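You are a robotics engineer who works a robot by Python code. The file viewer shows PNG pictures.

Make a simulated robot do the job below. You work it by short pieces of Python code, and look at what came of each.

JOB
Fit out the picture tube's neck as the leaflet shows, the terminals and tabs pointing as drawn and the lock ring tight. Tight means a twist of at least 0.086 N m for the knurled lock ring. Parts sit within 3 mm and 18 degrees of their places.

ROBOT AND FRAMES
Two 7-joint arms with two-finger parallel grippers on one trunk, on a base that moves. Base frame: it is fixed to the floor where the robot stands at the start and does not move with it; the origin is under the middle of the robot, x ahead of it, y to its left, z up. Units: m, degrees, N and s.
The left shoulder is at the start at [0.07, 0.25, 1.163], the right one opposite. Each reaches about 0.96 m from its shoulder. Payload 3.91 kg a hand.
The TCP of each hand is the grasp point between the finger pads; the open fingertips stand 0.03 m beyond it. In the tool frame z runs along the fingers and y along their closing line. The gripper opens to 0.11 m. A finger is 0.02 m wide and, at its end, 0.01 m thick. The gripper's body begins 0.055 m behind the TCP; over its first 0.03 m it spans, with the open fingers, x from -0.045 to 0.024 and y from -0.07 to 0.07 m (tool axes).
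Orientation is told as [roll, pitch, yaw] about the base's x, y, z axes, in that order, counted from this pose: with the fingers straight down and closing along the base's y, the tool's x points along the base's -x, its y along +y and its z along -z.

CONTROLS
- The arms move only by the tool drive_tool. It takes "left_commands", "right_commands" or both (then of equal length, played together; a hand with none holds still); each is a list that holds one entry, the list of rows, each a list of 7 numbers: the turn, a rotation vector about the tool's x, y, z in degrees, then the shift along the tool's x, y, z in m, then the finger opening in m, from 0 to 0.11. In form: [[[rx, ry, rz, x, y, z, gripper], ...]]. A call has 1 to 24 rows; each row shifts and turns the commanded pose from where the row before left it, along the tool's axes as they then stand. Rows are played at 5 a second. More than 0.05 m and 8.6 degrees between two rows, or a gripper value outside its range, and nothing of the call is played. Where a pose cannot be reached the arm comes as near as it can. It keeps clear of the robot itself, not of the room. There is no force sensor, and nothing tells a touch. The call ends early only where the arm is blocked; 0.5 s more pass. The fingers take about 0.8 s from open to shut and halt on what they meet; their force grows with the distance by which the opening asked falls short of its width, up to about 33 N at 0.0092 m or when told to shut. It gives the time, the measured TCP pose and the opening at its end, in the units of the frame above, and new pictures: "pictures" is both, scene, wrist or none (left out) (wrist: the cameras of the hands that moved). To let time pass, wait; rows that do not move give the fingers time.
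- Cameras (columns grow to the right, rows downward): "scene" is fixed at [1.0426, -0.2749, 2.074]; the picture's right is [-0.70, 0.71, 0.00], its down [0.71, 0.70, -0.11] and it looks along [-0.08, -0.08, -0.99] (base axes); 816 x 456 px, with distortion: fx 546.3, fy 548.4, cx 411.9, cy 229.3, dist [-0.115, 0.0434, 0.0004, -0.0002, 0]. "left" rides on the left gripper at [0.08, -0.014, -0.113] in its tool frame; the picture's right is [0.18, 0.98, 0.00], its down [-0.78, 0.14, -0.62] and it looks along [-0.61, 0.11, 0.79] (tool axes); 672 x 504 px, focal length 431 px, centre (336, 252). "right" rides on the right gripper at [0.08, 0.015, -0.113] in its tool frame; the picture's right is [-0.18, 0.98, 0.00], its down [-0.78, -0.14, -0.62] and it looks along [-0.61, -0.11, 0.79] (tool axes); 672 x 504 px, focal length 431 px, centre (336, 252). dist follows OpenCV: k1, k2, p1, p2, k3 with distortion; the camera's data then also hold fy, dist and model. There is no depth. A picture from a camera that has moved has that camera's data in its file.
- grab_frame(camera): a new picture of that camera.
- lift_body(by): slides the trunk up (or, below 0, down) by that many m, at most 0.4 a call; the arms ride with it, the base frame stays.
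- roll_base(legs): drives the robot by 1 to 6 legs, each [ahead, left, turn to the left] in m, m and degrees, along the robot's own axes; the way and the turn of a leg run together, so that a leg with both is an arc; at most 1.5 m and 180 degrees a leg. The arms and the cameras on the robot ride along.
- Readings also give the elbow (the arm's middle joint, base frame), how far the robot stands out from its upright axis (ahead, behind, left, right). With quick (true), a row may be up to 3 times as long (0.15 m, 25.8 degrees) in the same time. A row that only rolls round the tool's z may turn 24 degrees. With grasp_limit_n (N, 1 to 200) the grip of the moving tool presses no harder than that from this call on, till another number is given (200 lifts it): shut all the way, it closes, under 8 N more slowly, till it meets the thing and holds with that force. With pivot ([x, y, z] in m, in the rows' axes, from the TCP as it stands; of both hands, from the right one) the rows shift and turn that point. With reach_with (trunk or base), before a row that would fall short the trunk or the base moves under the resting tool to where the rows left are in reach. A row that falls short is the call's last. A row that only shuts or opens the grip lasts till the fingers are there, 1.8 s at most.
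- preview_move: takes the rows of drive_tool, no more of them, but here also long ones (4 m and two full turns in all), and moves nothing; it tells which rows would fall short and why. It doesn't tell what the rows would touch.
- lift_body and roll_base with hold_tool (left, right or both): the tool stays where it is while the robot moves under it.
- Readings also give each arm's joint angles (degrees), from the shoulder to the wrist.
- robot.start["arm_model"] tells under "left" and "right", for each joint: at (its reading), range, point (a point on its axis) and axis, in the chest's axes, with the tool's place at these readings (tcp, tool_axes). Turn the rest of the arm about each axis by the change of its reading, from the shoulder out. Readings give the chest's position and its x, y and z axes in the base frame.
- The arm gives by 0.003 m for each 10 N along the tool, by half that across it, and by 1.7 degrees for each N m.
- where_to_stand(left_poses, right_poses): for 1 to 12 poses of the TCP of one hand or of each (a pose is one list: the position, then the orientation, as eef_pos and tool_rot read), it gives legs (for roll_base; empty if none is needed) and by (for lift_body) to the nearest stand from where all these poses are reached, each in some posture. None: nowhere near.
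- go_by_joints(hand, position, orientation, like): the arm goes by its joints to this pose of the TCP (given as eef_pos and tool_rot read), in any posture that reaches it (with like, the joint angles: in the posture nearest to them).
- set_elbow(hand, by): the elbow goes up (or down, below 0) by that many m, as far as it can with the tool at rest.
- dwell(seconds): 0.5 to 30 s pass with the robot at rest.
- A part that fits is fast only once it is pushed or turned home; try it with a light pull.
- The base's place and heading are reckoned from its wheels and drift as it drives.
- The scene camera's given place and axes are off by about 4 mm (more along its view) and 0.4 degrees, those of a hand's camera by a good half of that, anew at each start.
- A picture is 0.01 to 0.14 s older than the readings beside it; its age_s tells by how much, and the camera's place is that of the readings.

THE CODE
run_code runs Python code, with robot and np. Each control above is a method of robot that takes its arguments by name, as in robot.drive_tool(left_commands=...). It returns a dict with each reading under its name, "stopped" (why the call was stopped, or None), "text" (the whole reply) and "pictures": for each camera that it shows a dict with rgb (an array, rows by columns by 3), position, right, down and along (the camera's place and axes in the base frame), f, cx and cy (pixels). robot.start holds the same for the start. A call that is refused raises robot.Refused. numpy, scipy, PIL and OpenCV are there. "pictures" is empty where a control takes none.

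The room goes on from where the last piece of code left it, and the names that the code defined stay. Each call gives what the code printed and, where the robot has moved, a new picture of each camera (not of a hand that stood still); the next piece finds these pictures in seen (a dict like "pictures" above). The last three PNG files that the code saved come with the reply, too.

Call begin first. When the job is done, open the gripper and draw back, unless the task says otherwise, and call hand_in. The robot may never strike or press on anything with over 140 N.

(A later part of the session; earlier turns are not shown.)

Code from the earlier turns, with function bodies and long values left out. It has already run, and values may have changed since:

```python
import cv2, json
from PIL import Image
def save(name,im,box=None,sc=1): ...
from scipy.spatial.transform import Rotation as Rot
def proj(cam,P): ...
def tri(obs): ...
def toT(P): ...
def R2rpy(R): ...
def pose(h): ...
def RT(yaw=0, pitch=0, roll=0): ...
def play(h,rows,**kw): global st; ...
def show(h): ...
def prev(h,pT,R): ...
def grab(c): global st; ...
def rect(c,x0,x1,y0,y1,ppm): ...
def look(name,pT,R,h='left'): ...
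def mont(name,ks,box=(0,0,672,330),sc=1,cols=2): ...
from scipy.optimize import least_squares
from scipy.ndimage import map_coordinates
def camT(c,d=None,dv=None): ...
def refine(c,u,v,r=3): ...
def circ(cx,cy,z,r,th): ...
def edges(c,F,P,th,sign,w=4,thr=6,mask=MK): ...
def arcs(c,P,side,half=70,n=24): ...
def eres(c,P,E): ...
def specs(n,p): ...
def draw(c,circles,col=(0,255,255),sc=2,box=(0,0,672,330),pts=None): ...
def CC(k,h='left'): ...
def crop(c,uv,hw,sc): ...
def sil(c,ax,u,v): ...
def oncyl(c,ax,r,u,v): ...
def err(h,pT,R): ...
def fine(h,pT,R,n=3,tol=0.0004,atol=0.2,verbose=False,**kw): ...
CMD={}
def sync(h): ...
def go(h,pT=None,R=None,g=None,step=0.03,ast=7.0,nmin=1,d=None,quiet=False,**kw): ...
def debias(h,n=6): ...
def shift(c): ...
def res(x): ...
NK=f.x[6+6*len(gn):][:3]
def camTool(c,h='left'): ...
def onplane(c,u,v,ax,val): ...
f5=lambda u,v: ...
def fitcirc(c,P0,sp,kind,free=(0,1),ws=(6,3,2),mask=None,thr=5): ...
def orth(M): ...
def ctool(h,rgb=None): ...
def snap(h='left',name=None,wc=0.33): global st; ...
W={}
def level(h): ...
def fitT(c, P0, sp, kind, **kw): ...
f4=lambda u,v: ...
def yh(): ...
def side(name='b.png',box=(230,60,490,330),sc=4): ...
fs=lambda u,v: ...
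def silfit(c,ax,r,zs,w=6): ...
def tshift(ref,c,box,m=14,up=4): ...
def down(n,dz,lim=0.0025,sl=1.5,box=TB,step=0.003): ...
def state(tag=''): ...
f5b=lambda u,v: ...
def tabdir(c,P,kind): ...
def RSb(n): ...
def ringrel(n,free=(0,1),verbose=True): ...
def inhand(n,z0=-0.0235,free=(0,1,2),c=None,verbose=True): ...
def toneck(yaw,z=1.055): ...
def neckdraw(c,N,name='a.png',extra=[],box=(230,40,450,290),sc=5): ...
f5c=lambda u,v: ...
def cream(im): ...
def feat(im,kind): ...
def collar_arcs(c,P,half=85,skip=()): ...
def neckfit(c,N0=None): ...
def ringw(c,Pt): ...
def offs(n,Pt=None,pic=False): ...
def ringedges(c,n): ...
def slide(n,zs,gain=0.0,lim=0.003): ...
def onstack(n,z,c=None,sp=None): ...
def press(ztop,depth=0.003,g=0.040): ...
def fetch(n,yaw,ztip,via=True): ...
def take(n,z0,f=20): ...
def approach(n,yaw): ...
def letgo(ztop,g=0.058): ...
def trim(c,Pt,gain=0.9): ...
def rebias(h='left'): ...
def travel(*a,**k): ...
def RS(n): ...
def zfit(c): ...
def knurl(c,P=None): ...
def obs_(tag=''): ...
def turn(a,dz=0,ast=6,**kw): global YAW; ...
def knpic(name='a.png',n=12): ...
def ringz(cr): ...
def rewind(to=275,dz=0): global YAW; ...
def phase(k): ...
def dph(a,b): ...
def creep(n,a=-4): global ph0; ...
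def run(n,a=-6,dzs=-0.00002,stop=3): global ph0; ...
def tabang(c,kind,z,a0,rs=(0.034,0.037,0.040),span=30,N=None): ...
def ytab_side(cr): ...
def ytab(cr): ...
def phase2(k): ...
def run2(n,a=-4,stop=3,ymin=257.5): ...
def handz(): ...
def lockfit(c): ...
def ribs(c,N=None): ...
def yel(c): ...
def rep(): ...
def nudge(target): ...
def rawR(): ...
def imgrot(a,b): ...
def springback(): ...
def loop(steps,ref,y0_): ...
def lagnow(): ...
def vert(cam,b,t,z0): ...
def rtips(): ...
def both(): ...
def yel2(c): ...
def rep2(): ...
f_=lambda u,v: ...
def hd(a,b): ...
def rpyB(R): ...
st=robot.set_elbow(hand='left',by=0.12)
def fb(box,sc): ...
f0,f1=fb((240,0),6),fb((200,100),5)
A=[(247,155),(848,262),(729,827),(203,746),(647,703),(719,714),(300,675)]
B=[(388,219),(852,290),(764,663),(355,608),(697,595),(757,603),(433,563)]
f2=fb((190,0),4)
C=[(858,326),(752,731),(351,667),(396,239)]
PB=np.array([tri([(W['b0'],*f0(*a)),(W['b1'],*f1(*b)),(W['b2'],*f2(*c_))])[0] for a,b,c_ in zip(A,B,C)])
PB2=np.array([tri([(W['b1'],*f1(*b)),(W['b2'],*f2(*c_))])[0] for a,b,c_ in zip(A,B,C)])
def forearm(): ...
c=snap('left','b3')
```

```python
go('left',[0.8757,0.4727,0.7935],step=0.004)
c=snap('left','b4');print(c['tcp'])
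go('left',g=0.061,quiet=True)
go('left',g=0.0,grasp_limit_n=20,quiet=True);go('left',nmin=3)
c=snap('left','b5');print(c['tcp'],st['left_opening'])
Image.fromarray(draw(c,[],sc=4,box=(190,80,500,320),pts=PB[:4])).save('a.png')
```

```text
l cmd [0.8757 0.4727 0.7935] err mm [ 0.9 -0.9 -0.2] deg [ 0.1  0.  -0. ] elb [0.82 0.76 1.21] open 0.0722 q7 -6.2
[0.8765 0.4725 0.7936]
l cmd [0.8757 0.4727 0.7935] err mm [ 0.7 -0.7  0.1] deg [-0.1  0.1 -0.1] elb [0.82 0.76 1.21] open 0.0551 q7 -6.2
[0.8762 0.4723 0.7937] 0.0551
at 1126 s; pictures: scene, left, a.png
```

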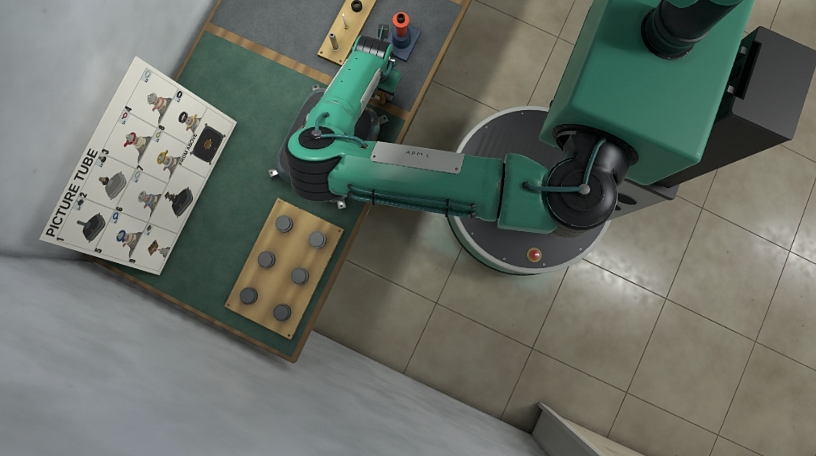

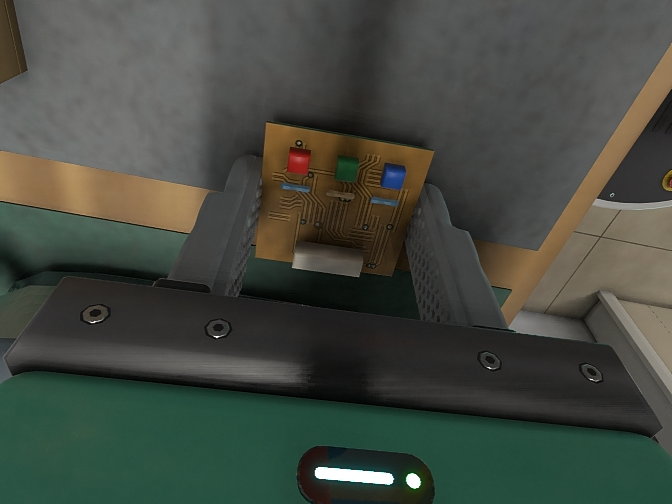

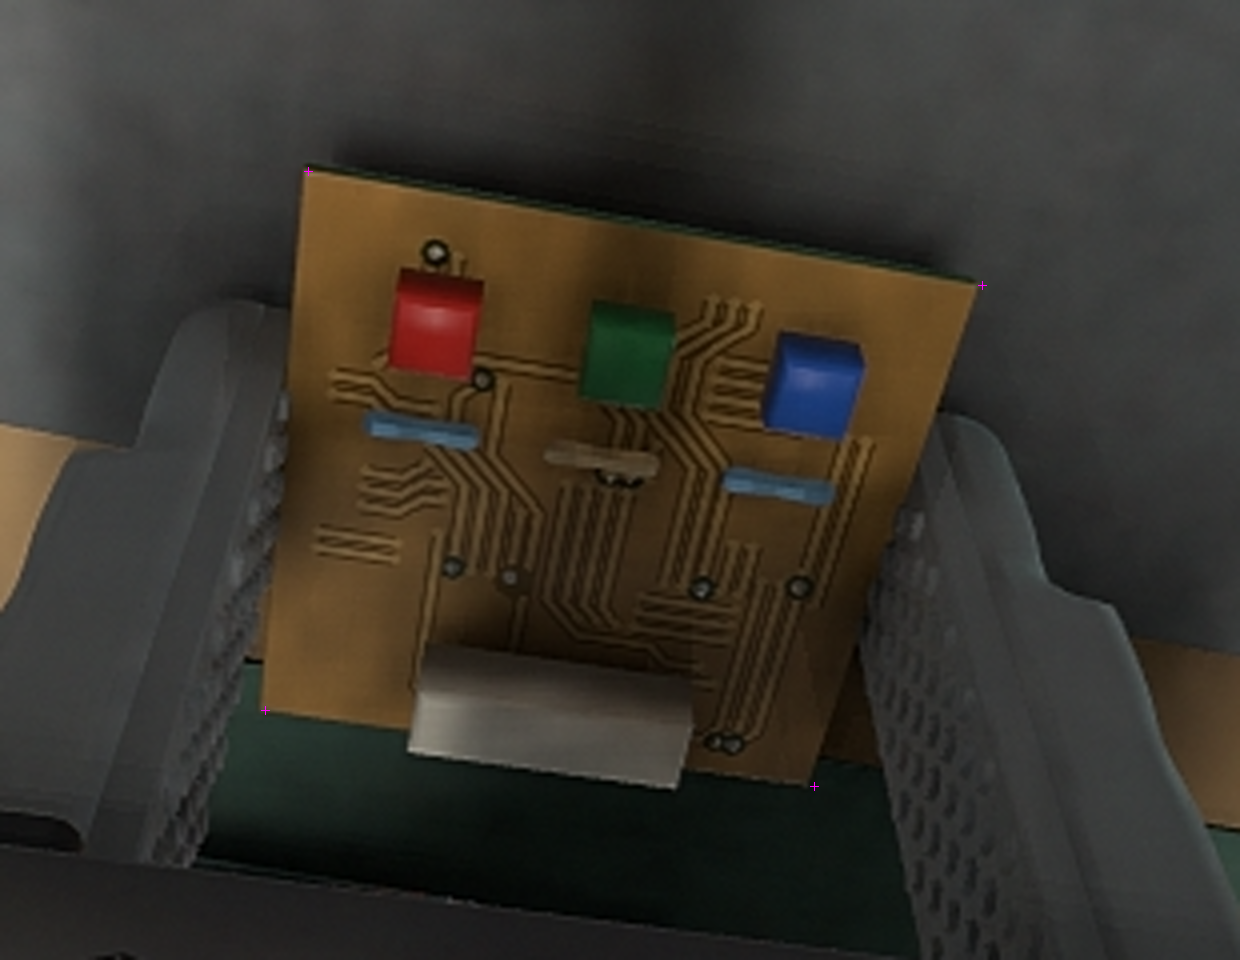

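```python
SB=0.0557
def bpts(x,L):
    return (Rot.from_rotvec(np.radians(x[3:6])).as_matrix()@np.array(L).T).T+np.array(x[:3])*0.001
def boardfit(t,x0,ws=(4,2,1.5),prior=None):
    """t: a camera; pose of the board's top (mm, deg) in that camera's frame"""
    F=feat(t['rgb'],'warm');x=np.array(x0,float);h=SB/2
    E=[((h,-h),(h,h),np.linspace(.05,.95,24)),((-h,-h),(-h,h),np.r_[np.linspace(.03,.2,6),np.linspace(.82,.97,6)]),((-h,-h),(h,-h),np.linspace(.05,.95,24)),((-h,h),(h,h),np.linspace(.05,.95,24))]
    for w in ws:
        obs=[];cen=proj(t,bpts(x,[[0,0,0]]))[0]
        for a,b,ts in E:
            L=np.array([[*a,0],[*b,0]]);uv=proj(t,bpts(x,L));d=(uv[1]-uv[0]);d/=np.linalg.norm(d);n=np.array([d[1],-d[0]]);n*=np.sign(n@(uv[0]-cen));Q=[]
            for p in proj(t,bpts(x,L[0]+ts[:,None]*(L[1]-L[0]))):
                s=np.arange(-w-1,w+1.01,0.1);pr=np.mean([map_coordinates(F,[p[1]+s*n[1]+k*d[1],p[0]+s*n[0]+k*d[0]],order=1) for k in(-1,0,1)],0)
                g=pr[:-14]-pr[14:];j=g.argmax()
                if g[j]>6:
                    m=abs(np.arange(len(g))-j)<=10;ww=np.clip(g-0.4*g[j],0,None)*m;Q.append(p+n*((s[7:-7]*ww).sum()/ww.sum()))
            obs.append((L,np.array(Q)))
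        def rs(y):
            o=[]
            for L,Q in obs:
                if len(Q)==0: continue
                uv=proj(t,bpts(y,L));d=(uv[1]-uv[0]);d/=np.linalg.norm(d);o.append((Q-uv[0])@[d[1],-d[0]])
            return np.concatenate(o)
        f=least_squares(rs,x,loss='cauchy',f_scale=0.3);x=f.x
    return x.round(2),round(float(np.median(abs(f.fun))),2),[len(Q) for _,Q in obs]
print(boardfit(W['b5']['tool'],[0,0,19.3,0,0,0]))
go('left',d=[0,0,0.012],step=0.003)
c=snap('left','b6');XB=boardfit(c['tool'],[0,0,19.3,0,0,0]);print(XB,st['left_opening'])
go('left',d=[0,0,0.03],step=0.006)
c=snap('left','b7');XB=boardfit(c['tool'],XB[0]);print(XB,st['left_opening'])
h_=SB/2;CO=[[h_,h_,0],[h_,-h_,0],[-h_,-h_,0],[-h_,h_,0]]
Image.fromarray(draw(c['tool'],[],sc=4,box=(190,80,500,320),pts=bpts(XB[0],CO))).save('a.png')
```

```text
(array([ 1.04, -0.37, 17.77, -0.34, -0.56, -0.05]), 0.19, [24, 12, 24, 23])
l cmd [0.8757 0.4727 0.8055] err mm [1.5 0.3 0.2] deg [-0.   0.1 -0.1] elb [0.82 0.76 1.22] open 0.0551 q7 -6.3
(array([ 0.96, -0.36, 17.82,  0.02, -0.68,  0.09]), 0.16, [24, 12, 24, 23]) 0.0551
l cmd [0.8757 0.4727 0.8355] err mm [1.1 0.  0. ] deg [-0.   0.1 -0.1] elb [0.82 0.77 1.24] open 0.0551 q7 -6.1
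(array([ 0.85, -0.38, 17.97,  0.6 , -0.8 ,  0.47]), 0.22, [24, 12, 24, 24]) 0.0551
at 1130 s; pictures: scene, left, a.png
```

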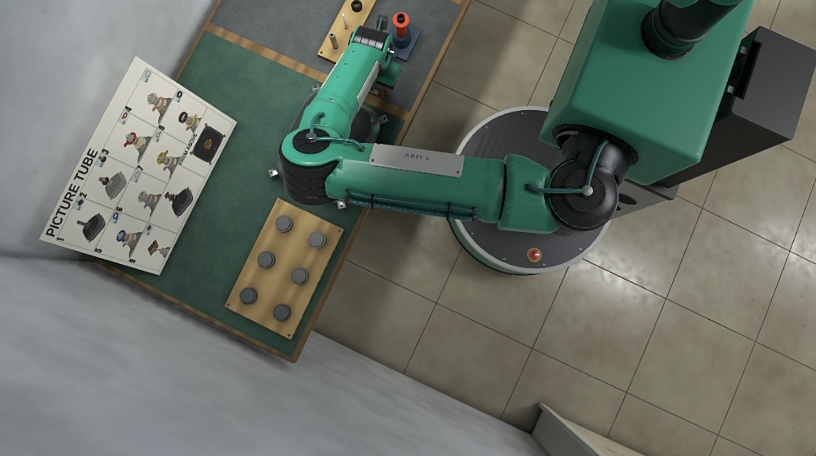

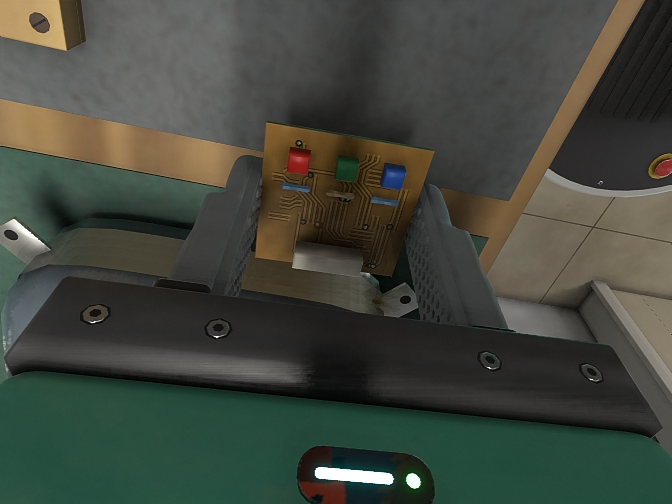

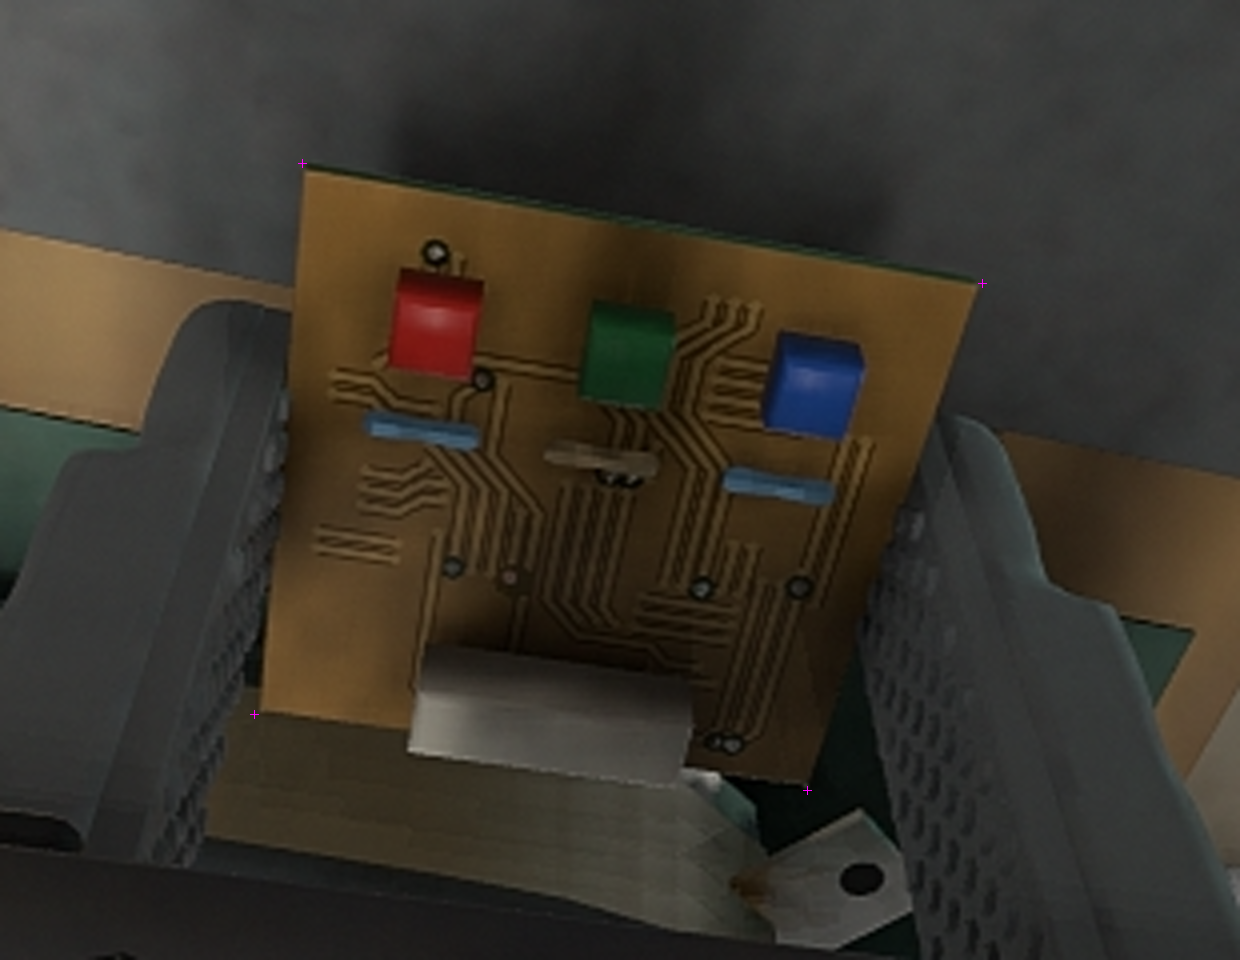

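```python
f3=fb((190,80),4);UV=np.array([f3(*p) for p in[(979,285),(306,168),(262,711),(808,786)]])
f=least_squares(lambda x:(proj(W['b7']['tool'],bpts(x,CO))-UV).ravel(),[0,0,19,0,0,0]);print(f.x.round(2),f.fun.round(2));XB0=f.x
BREF=W['b7']
travel([0.876,0.48,1.08],step=0.015,chunk=0.13)
travel([0.905,0.58,1.08],RT(135),step=0.015,ast=5,chunk=0.2)
travel([NK[0],NK[1],1.075],RT(178.5),step=0.012,ast=5,chunk=0.2);YAW=178.5
level('left');show('left')
c=snap('left','n0');print('slip',tshift(BREF,c,(280,140,410,240),m=8));save('a.png',c['rgb'],None,2)
```

```text
[-0.01 -0.04 19.53  0.09 -0.46  0.11] [-0.01 -0.1   0.06  0.14 -0.14 -0.12  0.08  0.07]
l cmd [0.876 0.48  1.08 ] err mm [ 0.  -1.4  0.8] deg [-0.   0.1 -0.1] elb [0.78 0.82 1.39] open 0.0551 q7 -11.6
l cmd [0.905 0.58  1.08 ] err mm [1.3 0.8 0.1] deg [-0.1  0.1  0.2] elb [0.73 0.89 1.39] open 0.0551 q7 19.9
l cmd [0.9261 0.6501 1.075 ] err mm [ 0.3 -0.  -2.1] deg [-0.2  0.2 -0.4] elb [0.71 0.92 1.39] open 0.0551 q7 53.1
left T [0.9252 0.6498 1.075 ] rpyT [ -0.1   0.2 178.8] open 0.0551 elbT [0.705 0.923 1.392] q [116.7, 43.1, -124.9, 107.2, -75.8, 69.6, 54.0]
slip [0.   0.   0.84]
at 1141 s; pictures: scene, left, a.png
```

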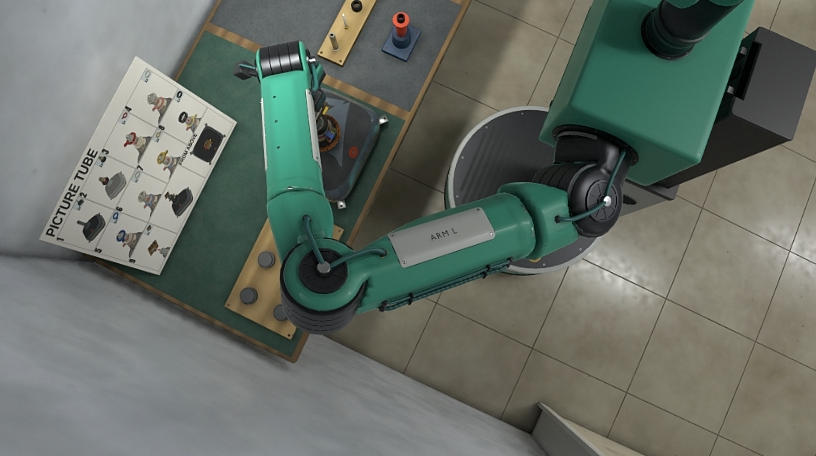

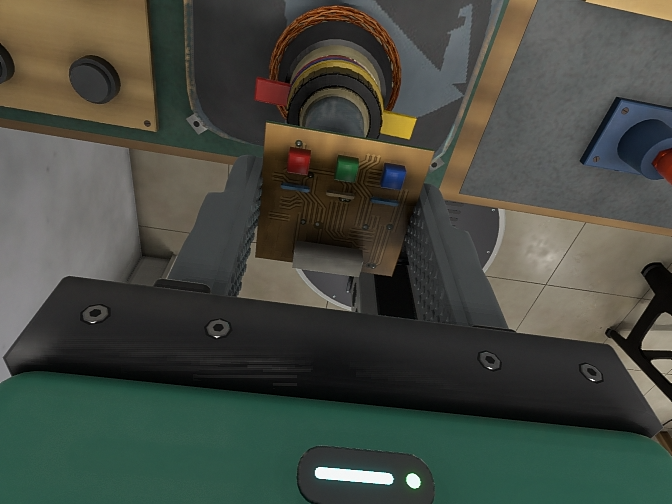

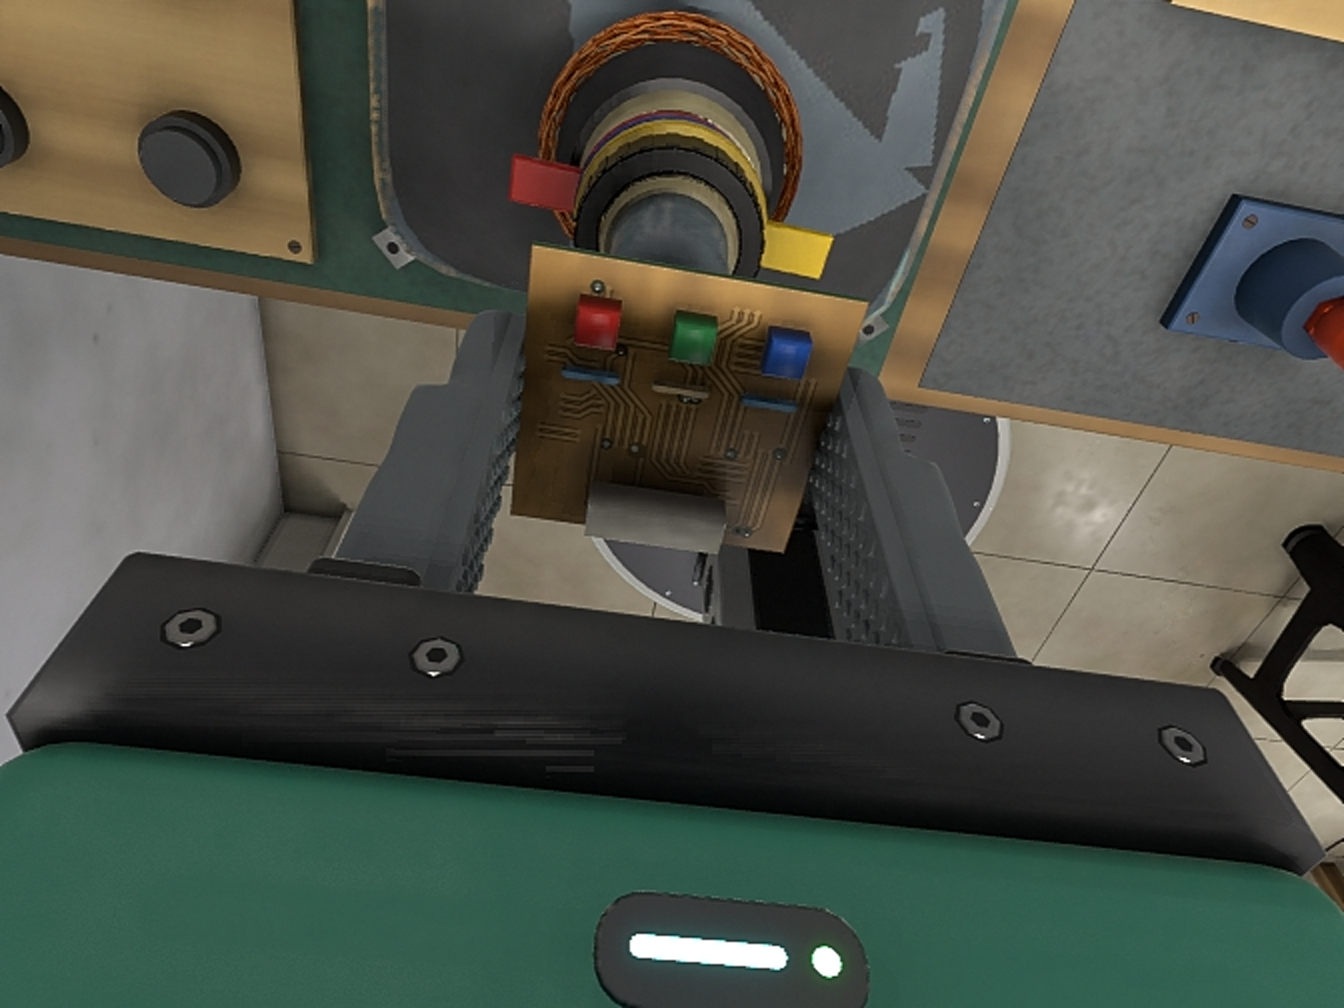

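```python
Rs=RT(42,-53)
prev('right',[0.826,0.555,1.03],Rs)
prev('right',[0.80,0.46,1.10],RT(42,-48))
```

```text
every row is in reach
every row is in reach
at 1141 s; pictures: scene
```

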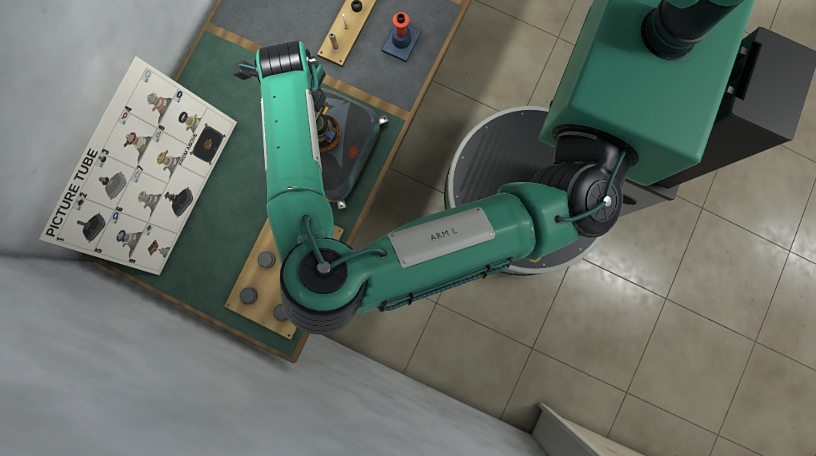

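```python
go('right',[0.80,0.46,1.10],RT(42,-48),step=0.02,ast=3,g=0.08)
assert np.linalg.norm(err('right',*CMD['right'])[0])<0.01
go('right',[0.826,0.555,1.03],Rs,step=0.012,ast=2);show('right')
cr=side('b.png',(230,130,450,340),5)
c=snap('left');print('slip',tshift(BREF,c,(280,140,410,240),m=8),c['tcp'],neckfit(c))
```

```text
r cmd [0.8  0.46 1.1 ] err mm [-0.6  0.   1. ] deg [-0.1  0.   0.4] elb [0.81 0.01 1.24] open 0.0803 q7 -102.9
r cmd [0.826 0.555 1.03 ] err mm [-2.   1.6 -0.1] deg [-0.4  0.2 -0.1] elb [0.82 0.1  1.18] open 0.0803 q7 -99.6
right T [0.824  0.5566 1.0299] rpyT [ -0.2 -52.6  42.1] open 0.0803 elbT [0.824 0.104 1.181] q [78.2, 11.5, -99.7, 120.5, -158.1, 71.0, -99.6]
slip [0.   0.   0.84] [0.926  0.6501 1.0748] (array([0.9259, 0.6508, 0.929 ]), 0.32, 39)
at 1148 s; pictures: scene, right, b.png
```

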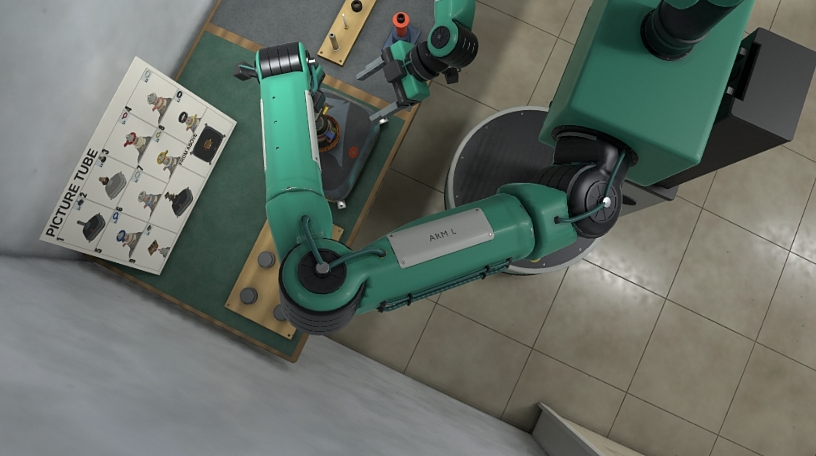

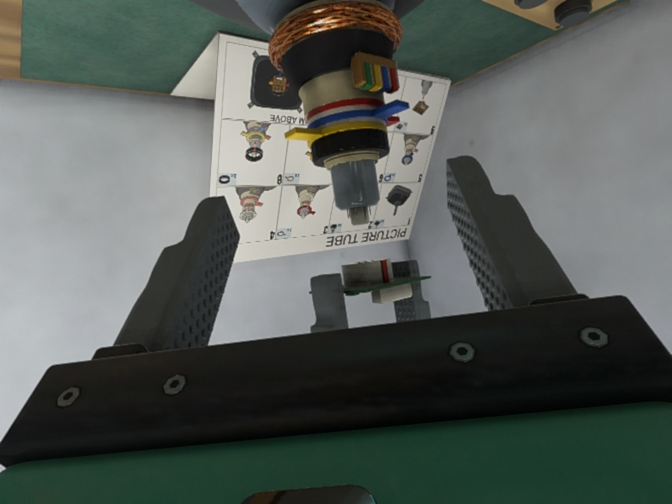

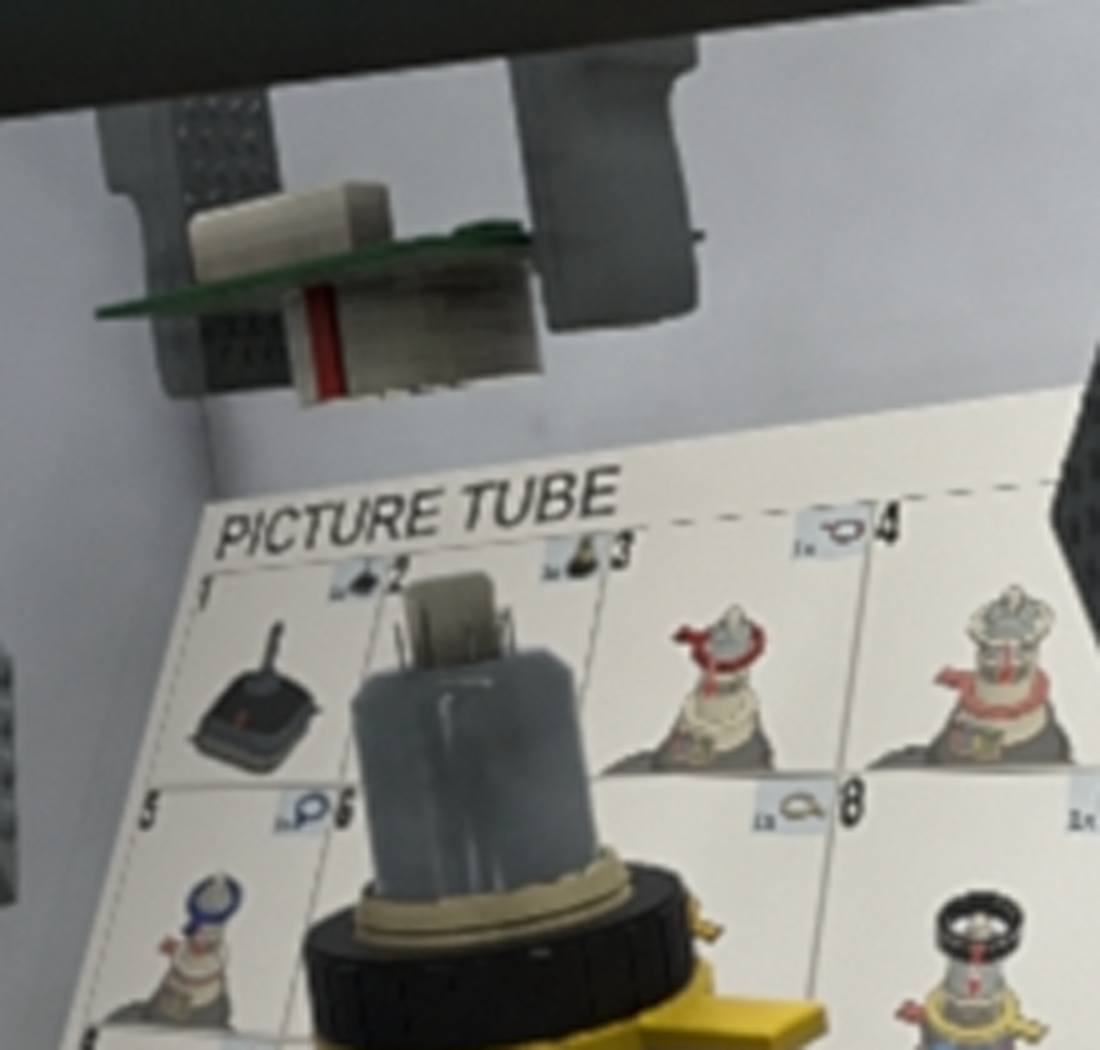

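```python
def sideplane(cr,name='b.png',z0=0.965,z1=1.075,half=0.05,res=0.0001):
    """picture of the upright plane through the neck's axis, facing the right camera"""
    v=(NK-cr['position'])[:2];v/=np.linalg.norm(v);u=np.array([v[1],-v[0],0])
    xs=np.arange(-half,half,res);zs=np.arange(z1,z0,-res);X,Z=np.meshgrid(xs,zs)
    P=np.array([NK[0],NK[1],0])+X[...,None]*u+Z[...,None]*np.array([0,0,1.])
    uv=proj(cr,P.reshape(-1,3)).reshape(*X.shape,2).astype(np.float32)
    im=cv2.remap(cr['rgb'],uv[...,0],uv[...,1],cv2.INTER_CUBIC)
    if name: Image.fromarray(im).save(name)
    return im,u
go('left',[NK[0],NK[1]+0.0004,1.0545],step=0.004)
c=snap('left');print('slip',tshift(BREF,c,(280,140,410,240),m=8),c['tcp'],neckfit(c),err('left',*CMD['left'])[1])
cr=snap('right','s1');im,u=sideplane(cr);print(u)
save('a.png',c['rgb'],(200,0,480,280),4)
```

```text
l cmd [0.9261 0.6505 1.0545] err mm [-1.1 -0.4 -0.6] deg [ 0.1 -0.2  0.3] elb [0.71 0.92 1.38] open 0.0551 q7 54.7
slip [0.   0.   0.81] [0.9256 0.6502 1.0539] (array([0.9256, 0.6516, 0.929 ]), 0.28, 41) [ 0.0953 -0.2023  0.3002]
[ 0.6336 -0.7736  0.    ]
at 1152 s; pictures: scene, left, b.png, a.png
```

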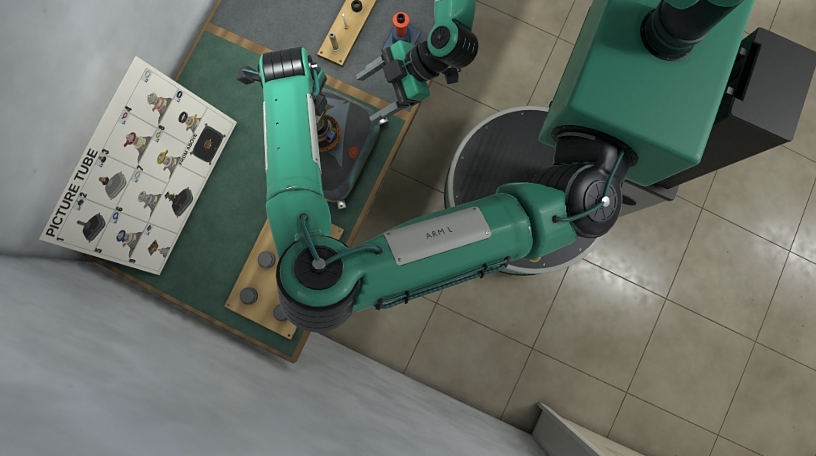

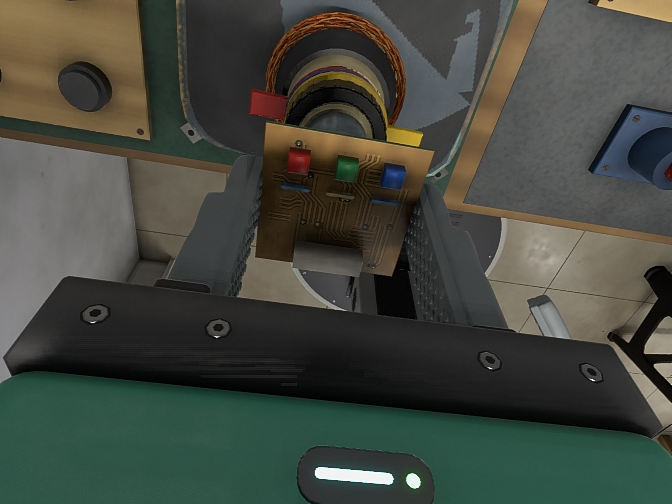

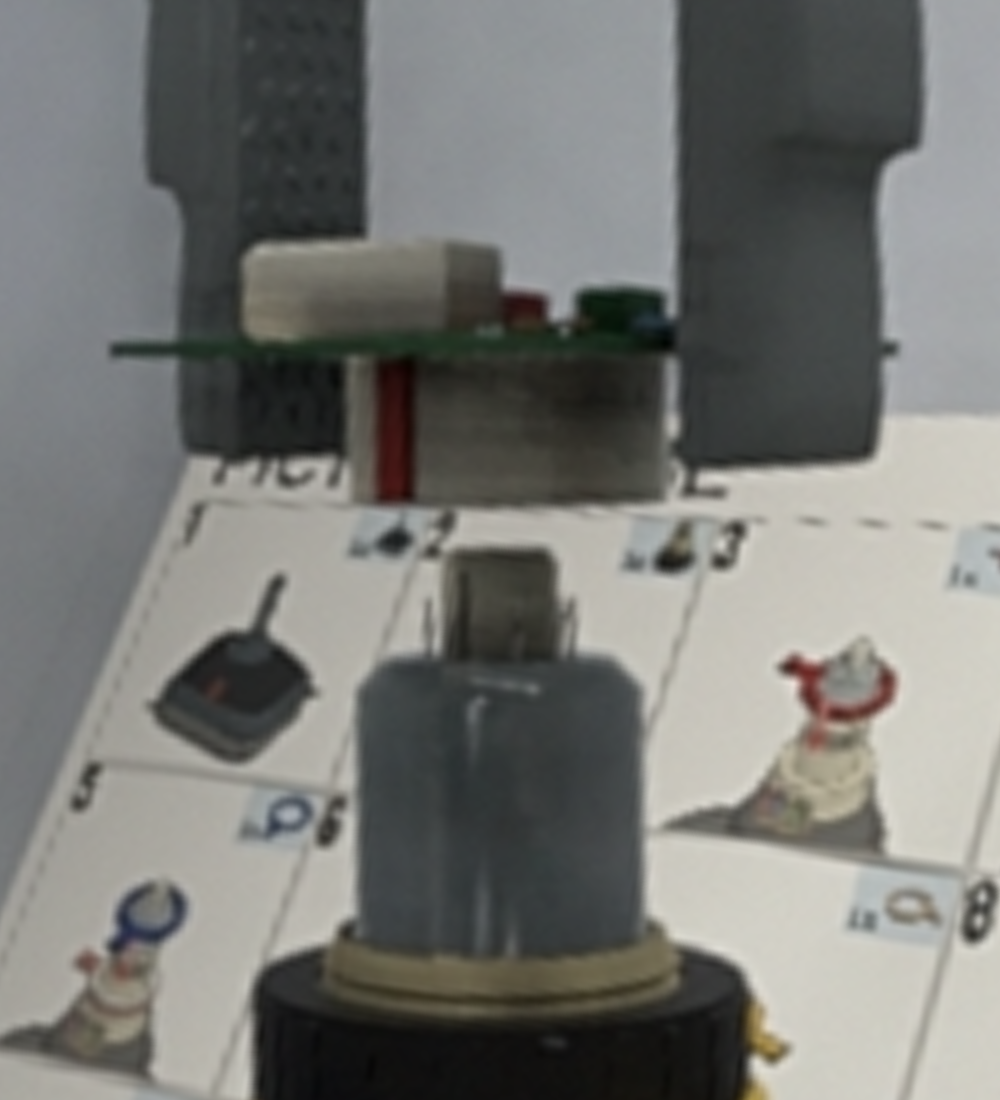

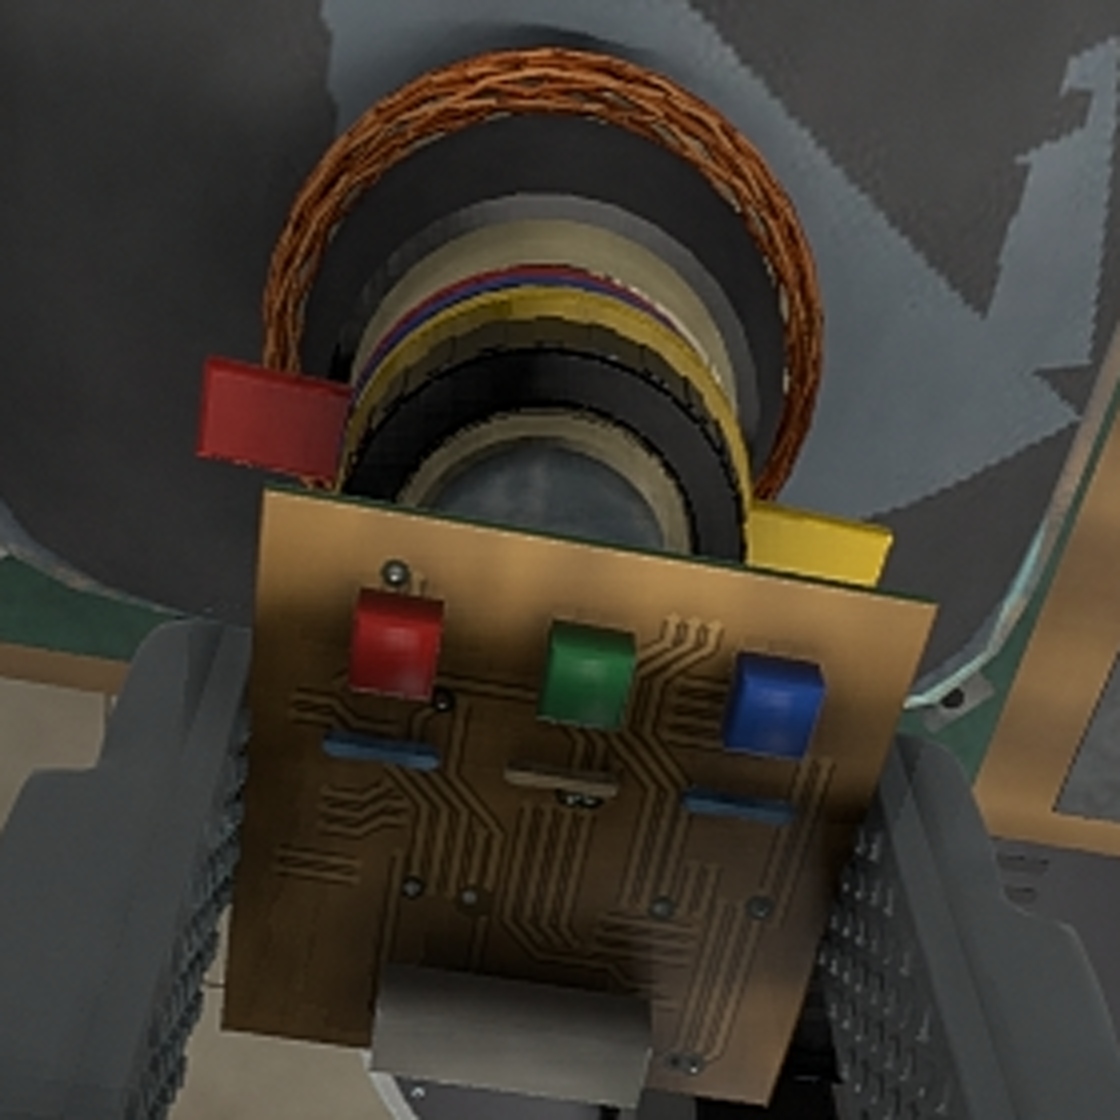

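```python
def sidem(cr=None,name=None):
    cr=cr or snap('right');im,u=sideplane(cr,name);g=im.astype(float)
    # board: the green edge, left of the fingers
    gr=(g[:,118:170,1]-0.5*(g[:,118:170,0]+g[:,118:170,2])).mean(1)-0.3*g[:,118:170].mean((1,2));k=gr[250:600].argmax()+250
    w=np.clip(gr[k-12:k+13]-np.median(gr[k-40:k+40])-0.4*(gr[k]-np.median(gr[k-40:k+40])),0,None);zb=(w*np.arange(k-12,k+13)).sum()/w.sum()
    # red key mark
    rd=(g[int(zb)+30:int(zb)+130,330:470,0]-g[int(zb)+30:int(zb)+130,330:470,1]).mean(0);w=np.clip(rd-0.5*rd.max(),0,None);xr=(w*np.arange(330,470)).sum()/w.sum()
    return round(float(zb),1),round(float(xr),1),im
print(sidem(W['s1'])[:2])
go('left',d=[0,0.0011,-0.0025],step=0.002)
c=snap('left');print('slip',tshift(BREF,c,(280,140,410,240),m=8),c['tcp'],((neckfit(c)[0]-c['tcp'])[:2]*1000).round(2),err('left',*CMD['left'])[1])
print(sidem(name='b.png')[:2])
```

```text
(349.1, 393.0)
l cmd [0.9261 0.6516 1.052 ] err mm [ 0.  -0.8 -2. ] deg [-0.  -0.2  0.3] elb [0.71 0.92 1.38] open 0.0551 q7 54.6
slip [0.   0.   0.81] [0.9262 0.6506 1.0508] [-0.25  0.53] [-0.0047 -0.1999  0.3   ]
(376.9, 388.9)
at 1153 s; pictures: scene, b.png
```

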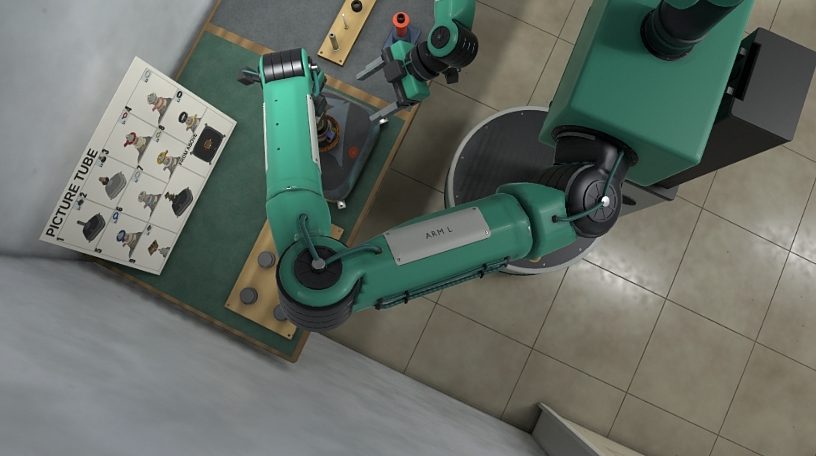

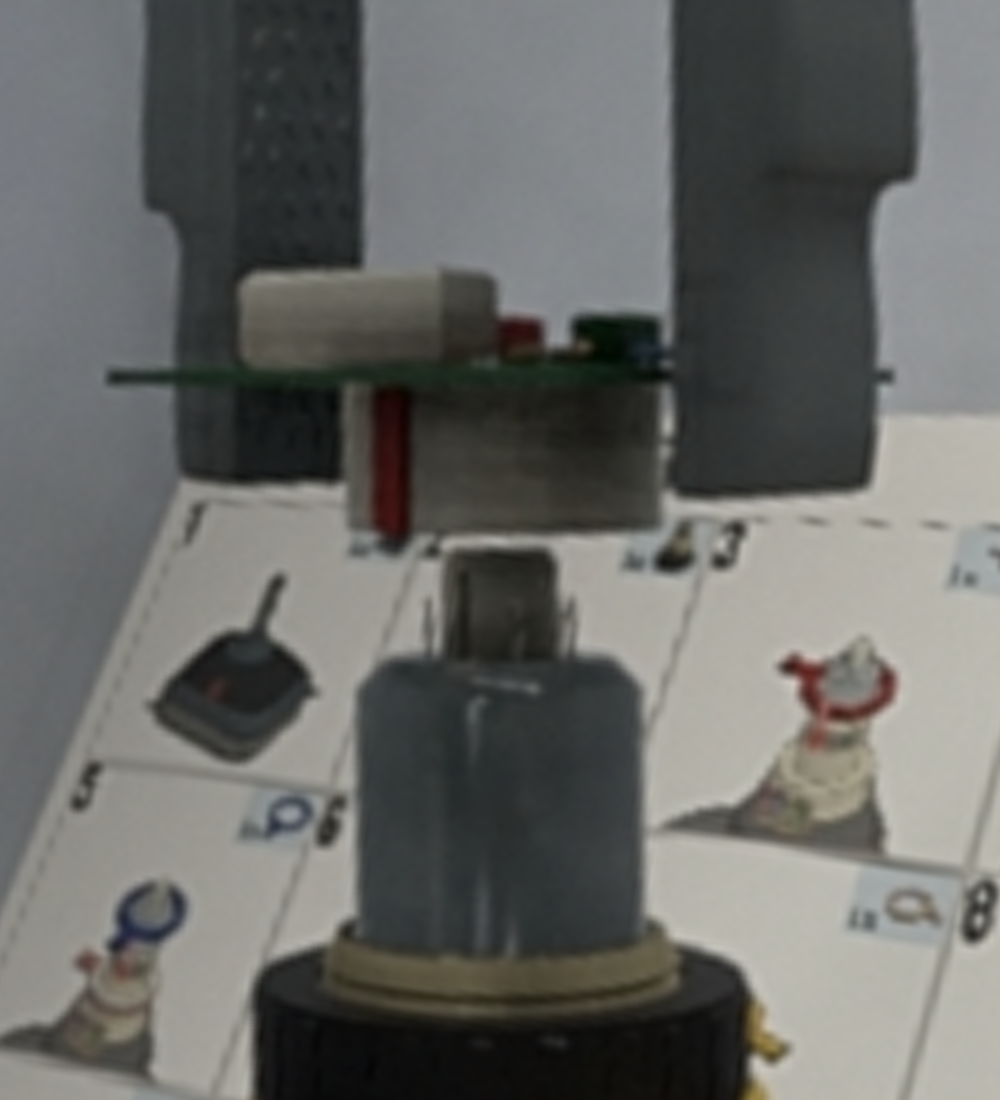

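```python
go('left',d=[-0.0002,0.0005,0],quiet=True)
ZC0=CMD['left'][0][2];zb0,xr0,_=sidem();print(zb0,xr0)
def pushrep():
    c=snap('left');zb,xr,im=sidem();dz=(ZC0-CMD['left'][0][2])*1000;got=(zb-zb0)/10.15
    sl=tshift(BREF,c,(280,140,410,240),m=10)
    print('cmd down %.1f'%dz,'board down %.1f'%got,'behind %.1f'%(dz-got),'side %.1f'%((xr-384.5)/10),'slip px',sl,'err',((c['tcp']-CMD['left'][0])*1000).round(1),err('left',*CMD['left'])[1].round(1),'open',st['left_opening'])
    return dz-got,sl,im,c
for i in range(10):
    go('left',d=[0,0,-0.0015],quiet=True);b,sl,im,c=pushrep()
    if b>1.6 or abs(sl[1])>2: break
Image.fromarray(im).save('b.png')
```

```text
379.5 386.0
cmd down 1.5 board down 1.3 behind 0.2 side -0.5 slip px [0.   0.   0.81] err [ 0.2 -0.4 -0.7] [-0.  -0.2  0.3] open 0.0551
cmd down 3.0 board down 2.5 behind 0.5 side 0.1 slip px [0.   0.   0.81] err [ 0.2 -0.5  0.1] [-0.  -0.2  0.3] open 0.0551
cmd down 4.5 board down 3.4 behind 1.1 side -0.1 slip px [0.   0.   0.81] err [ 0.3 -0.7  0. ] [-0.  -0.1  0.3] open 0.0551
cmd down 6.0 board down 5.3 behind 0.7 side -0.4 slip px [0.   0.   0.82] err [ 0.1 -0.6 -0.5] [-0.1 -0.1  0.2] open 0.0551
cmd down 7.5 board down 6.7 behind 0.8 side -0.6 slip px [0.   0.   0.82] err [ 0.2 -0.6  0.1] [-0.  -0.1  0.2] open 0.0551
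cmd down 9.0 board down 9.3 behind -0.3 side -0.8 slip px [0.   0.   0.81] err [-0.4 -0.3 -1. ] [-0.  -0.1  0.2] open 0.0551
cmd down 10.5 board down 10.5 behind -0.0 side -0.1 slip px [0.   0.   0.81] err [ 0.1 -0.8 -0.8] [-0.  -0.1  0.2] open 0.0551
cmd down 12.0 board down 11.9 behind 0.1 side -0.3 slip px [0.   0.   0.81] err [-0.3 -0.6 -0.2] [-0.  -0.1  0.2] open 0.0551
cmd down 13.5 board down 12.6 behind 0.9 side -0.2 slip px [0.   0.   0.81] err [-0.3 -1.2  0.3] [-0.1 -0.2  0.2] open 0.0551
cmd down 15.0 board down 12.4 behind 2.6 side -0.1 slip px [0.   0.   0.81] err [-0.3 -1.2  1.3] [-0.  -0.1  0.2] open 0.0551
at 1169 s; pictures: scene, left, b.png
```

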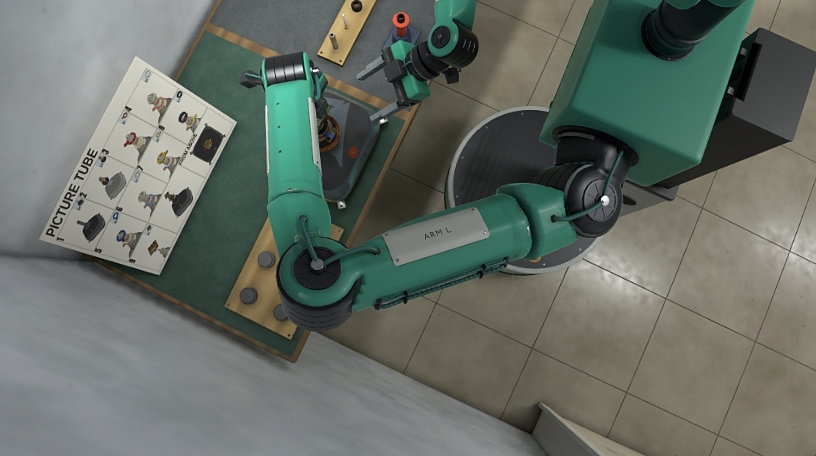

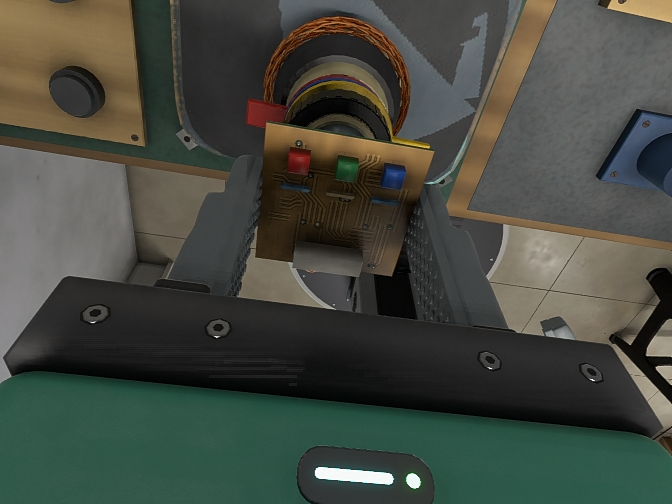

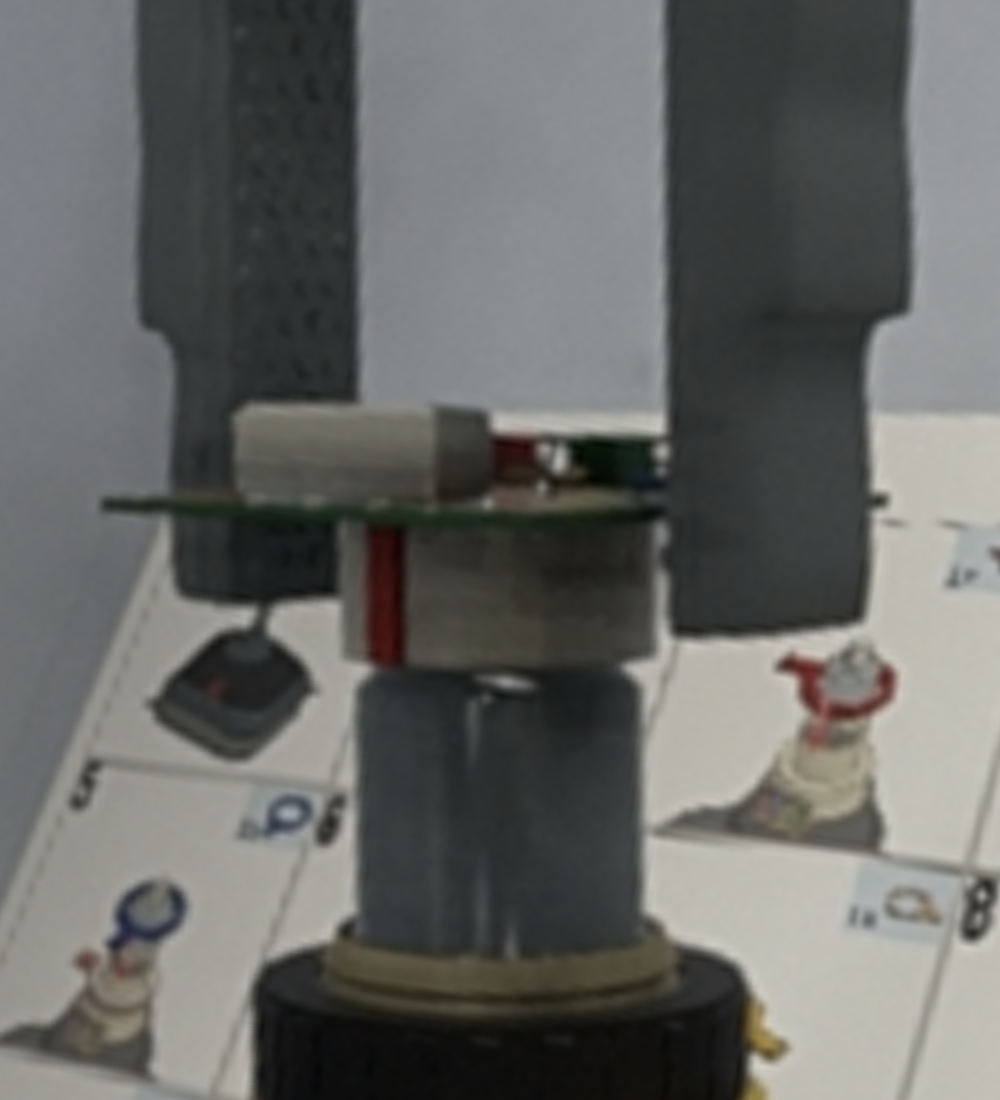

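```python
go('left',grasp_limit_n=28,nmin=2,quiet=True)
for i in range(2):
    go('left',d=[0,0,-0.0014],quiet=True);b,sl,im,c=pushrep()
Image.fromarray(im).save('a.png')
go('left',d=[0,0,0.003],step=0.0015,quiet=True);pushrep()
for i in range(4):
    go('left',d=[0,0,0.0012],quiet=True);b,sl,im,c=pushrep()
    if b<-2.2: break
Image.fromarray(im).save('b.png')
```

```text
cmd down 16.4 board down 12.5 behind 3.9 side -0.1 slip px [0.   0.   0.81] err [-0.5 -1.8  3.4] [-0.1 -0.1  0.2] open 0.055
cmd down 17.8 board down 12.5 behind 5.3 side -0.1 slip px [0.   0.   0.81] err [-0.4 -1.8  4.8] [-0.1 -0.1  0.2] open 0.055
cmd down 14.8 board down 12.5 behind 2.3 side -0.1 slip px [0.   0.   0.81] err [-0.3 -1.2  1.2] [-0.1 -0.1  0.2] open 0.055
cmd down 13.6 board down 12.5 behind 1.1 side -0.1 slip px [0.   0.   0.81] err [-0.3 -1.2  0.4] [-0.1 -0.1  0.2] open 0.055
cmd down 12.4 board down 12.7 behind -0.3 side -0.3 slip px [0.   0.   0.81] err [-0.3 -1.2 -0.4] [-0.1 -0.1  0.2] open 0.055
cmd down 11.2 board down 12.7 behind -1.5 side -0.3 slip px [0.   0.25 0.81] err [-0.3 -1.2 -1.3] [-0.1 -0.1  0.2] open 0.055
cmd down 10.0 board down 12.7 behind -2.7 side -0.4 slip px [0.   0.25 0.81] err [-0.4 -1.7 -3.1] [-0.1 -0.1  0.2] open 0.055
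at 1180 s; pictures: scene, a.png, b.png
```

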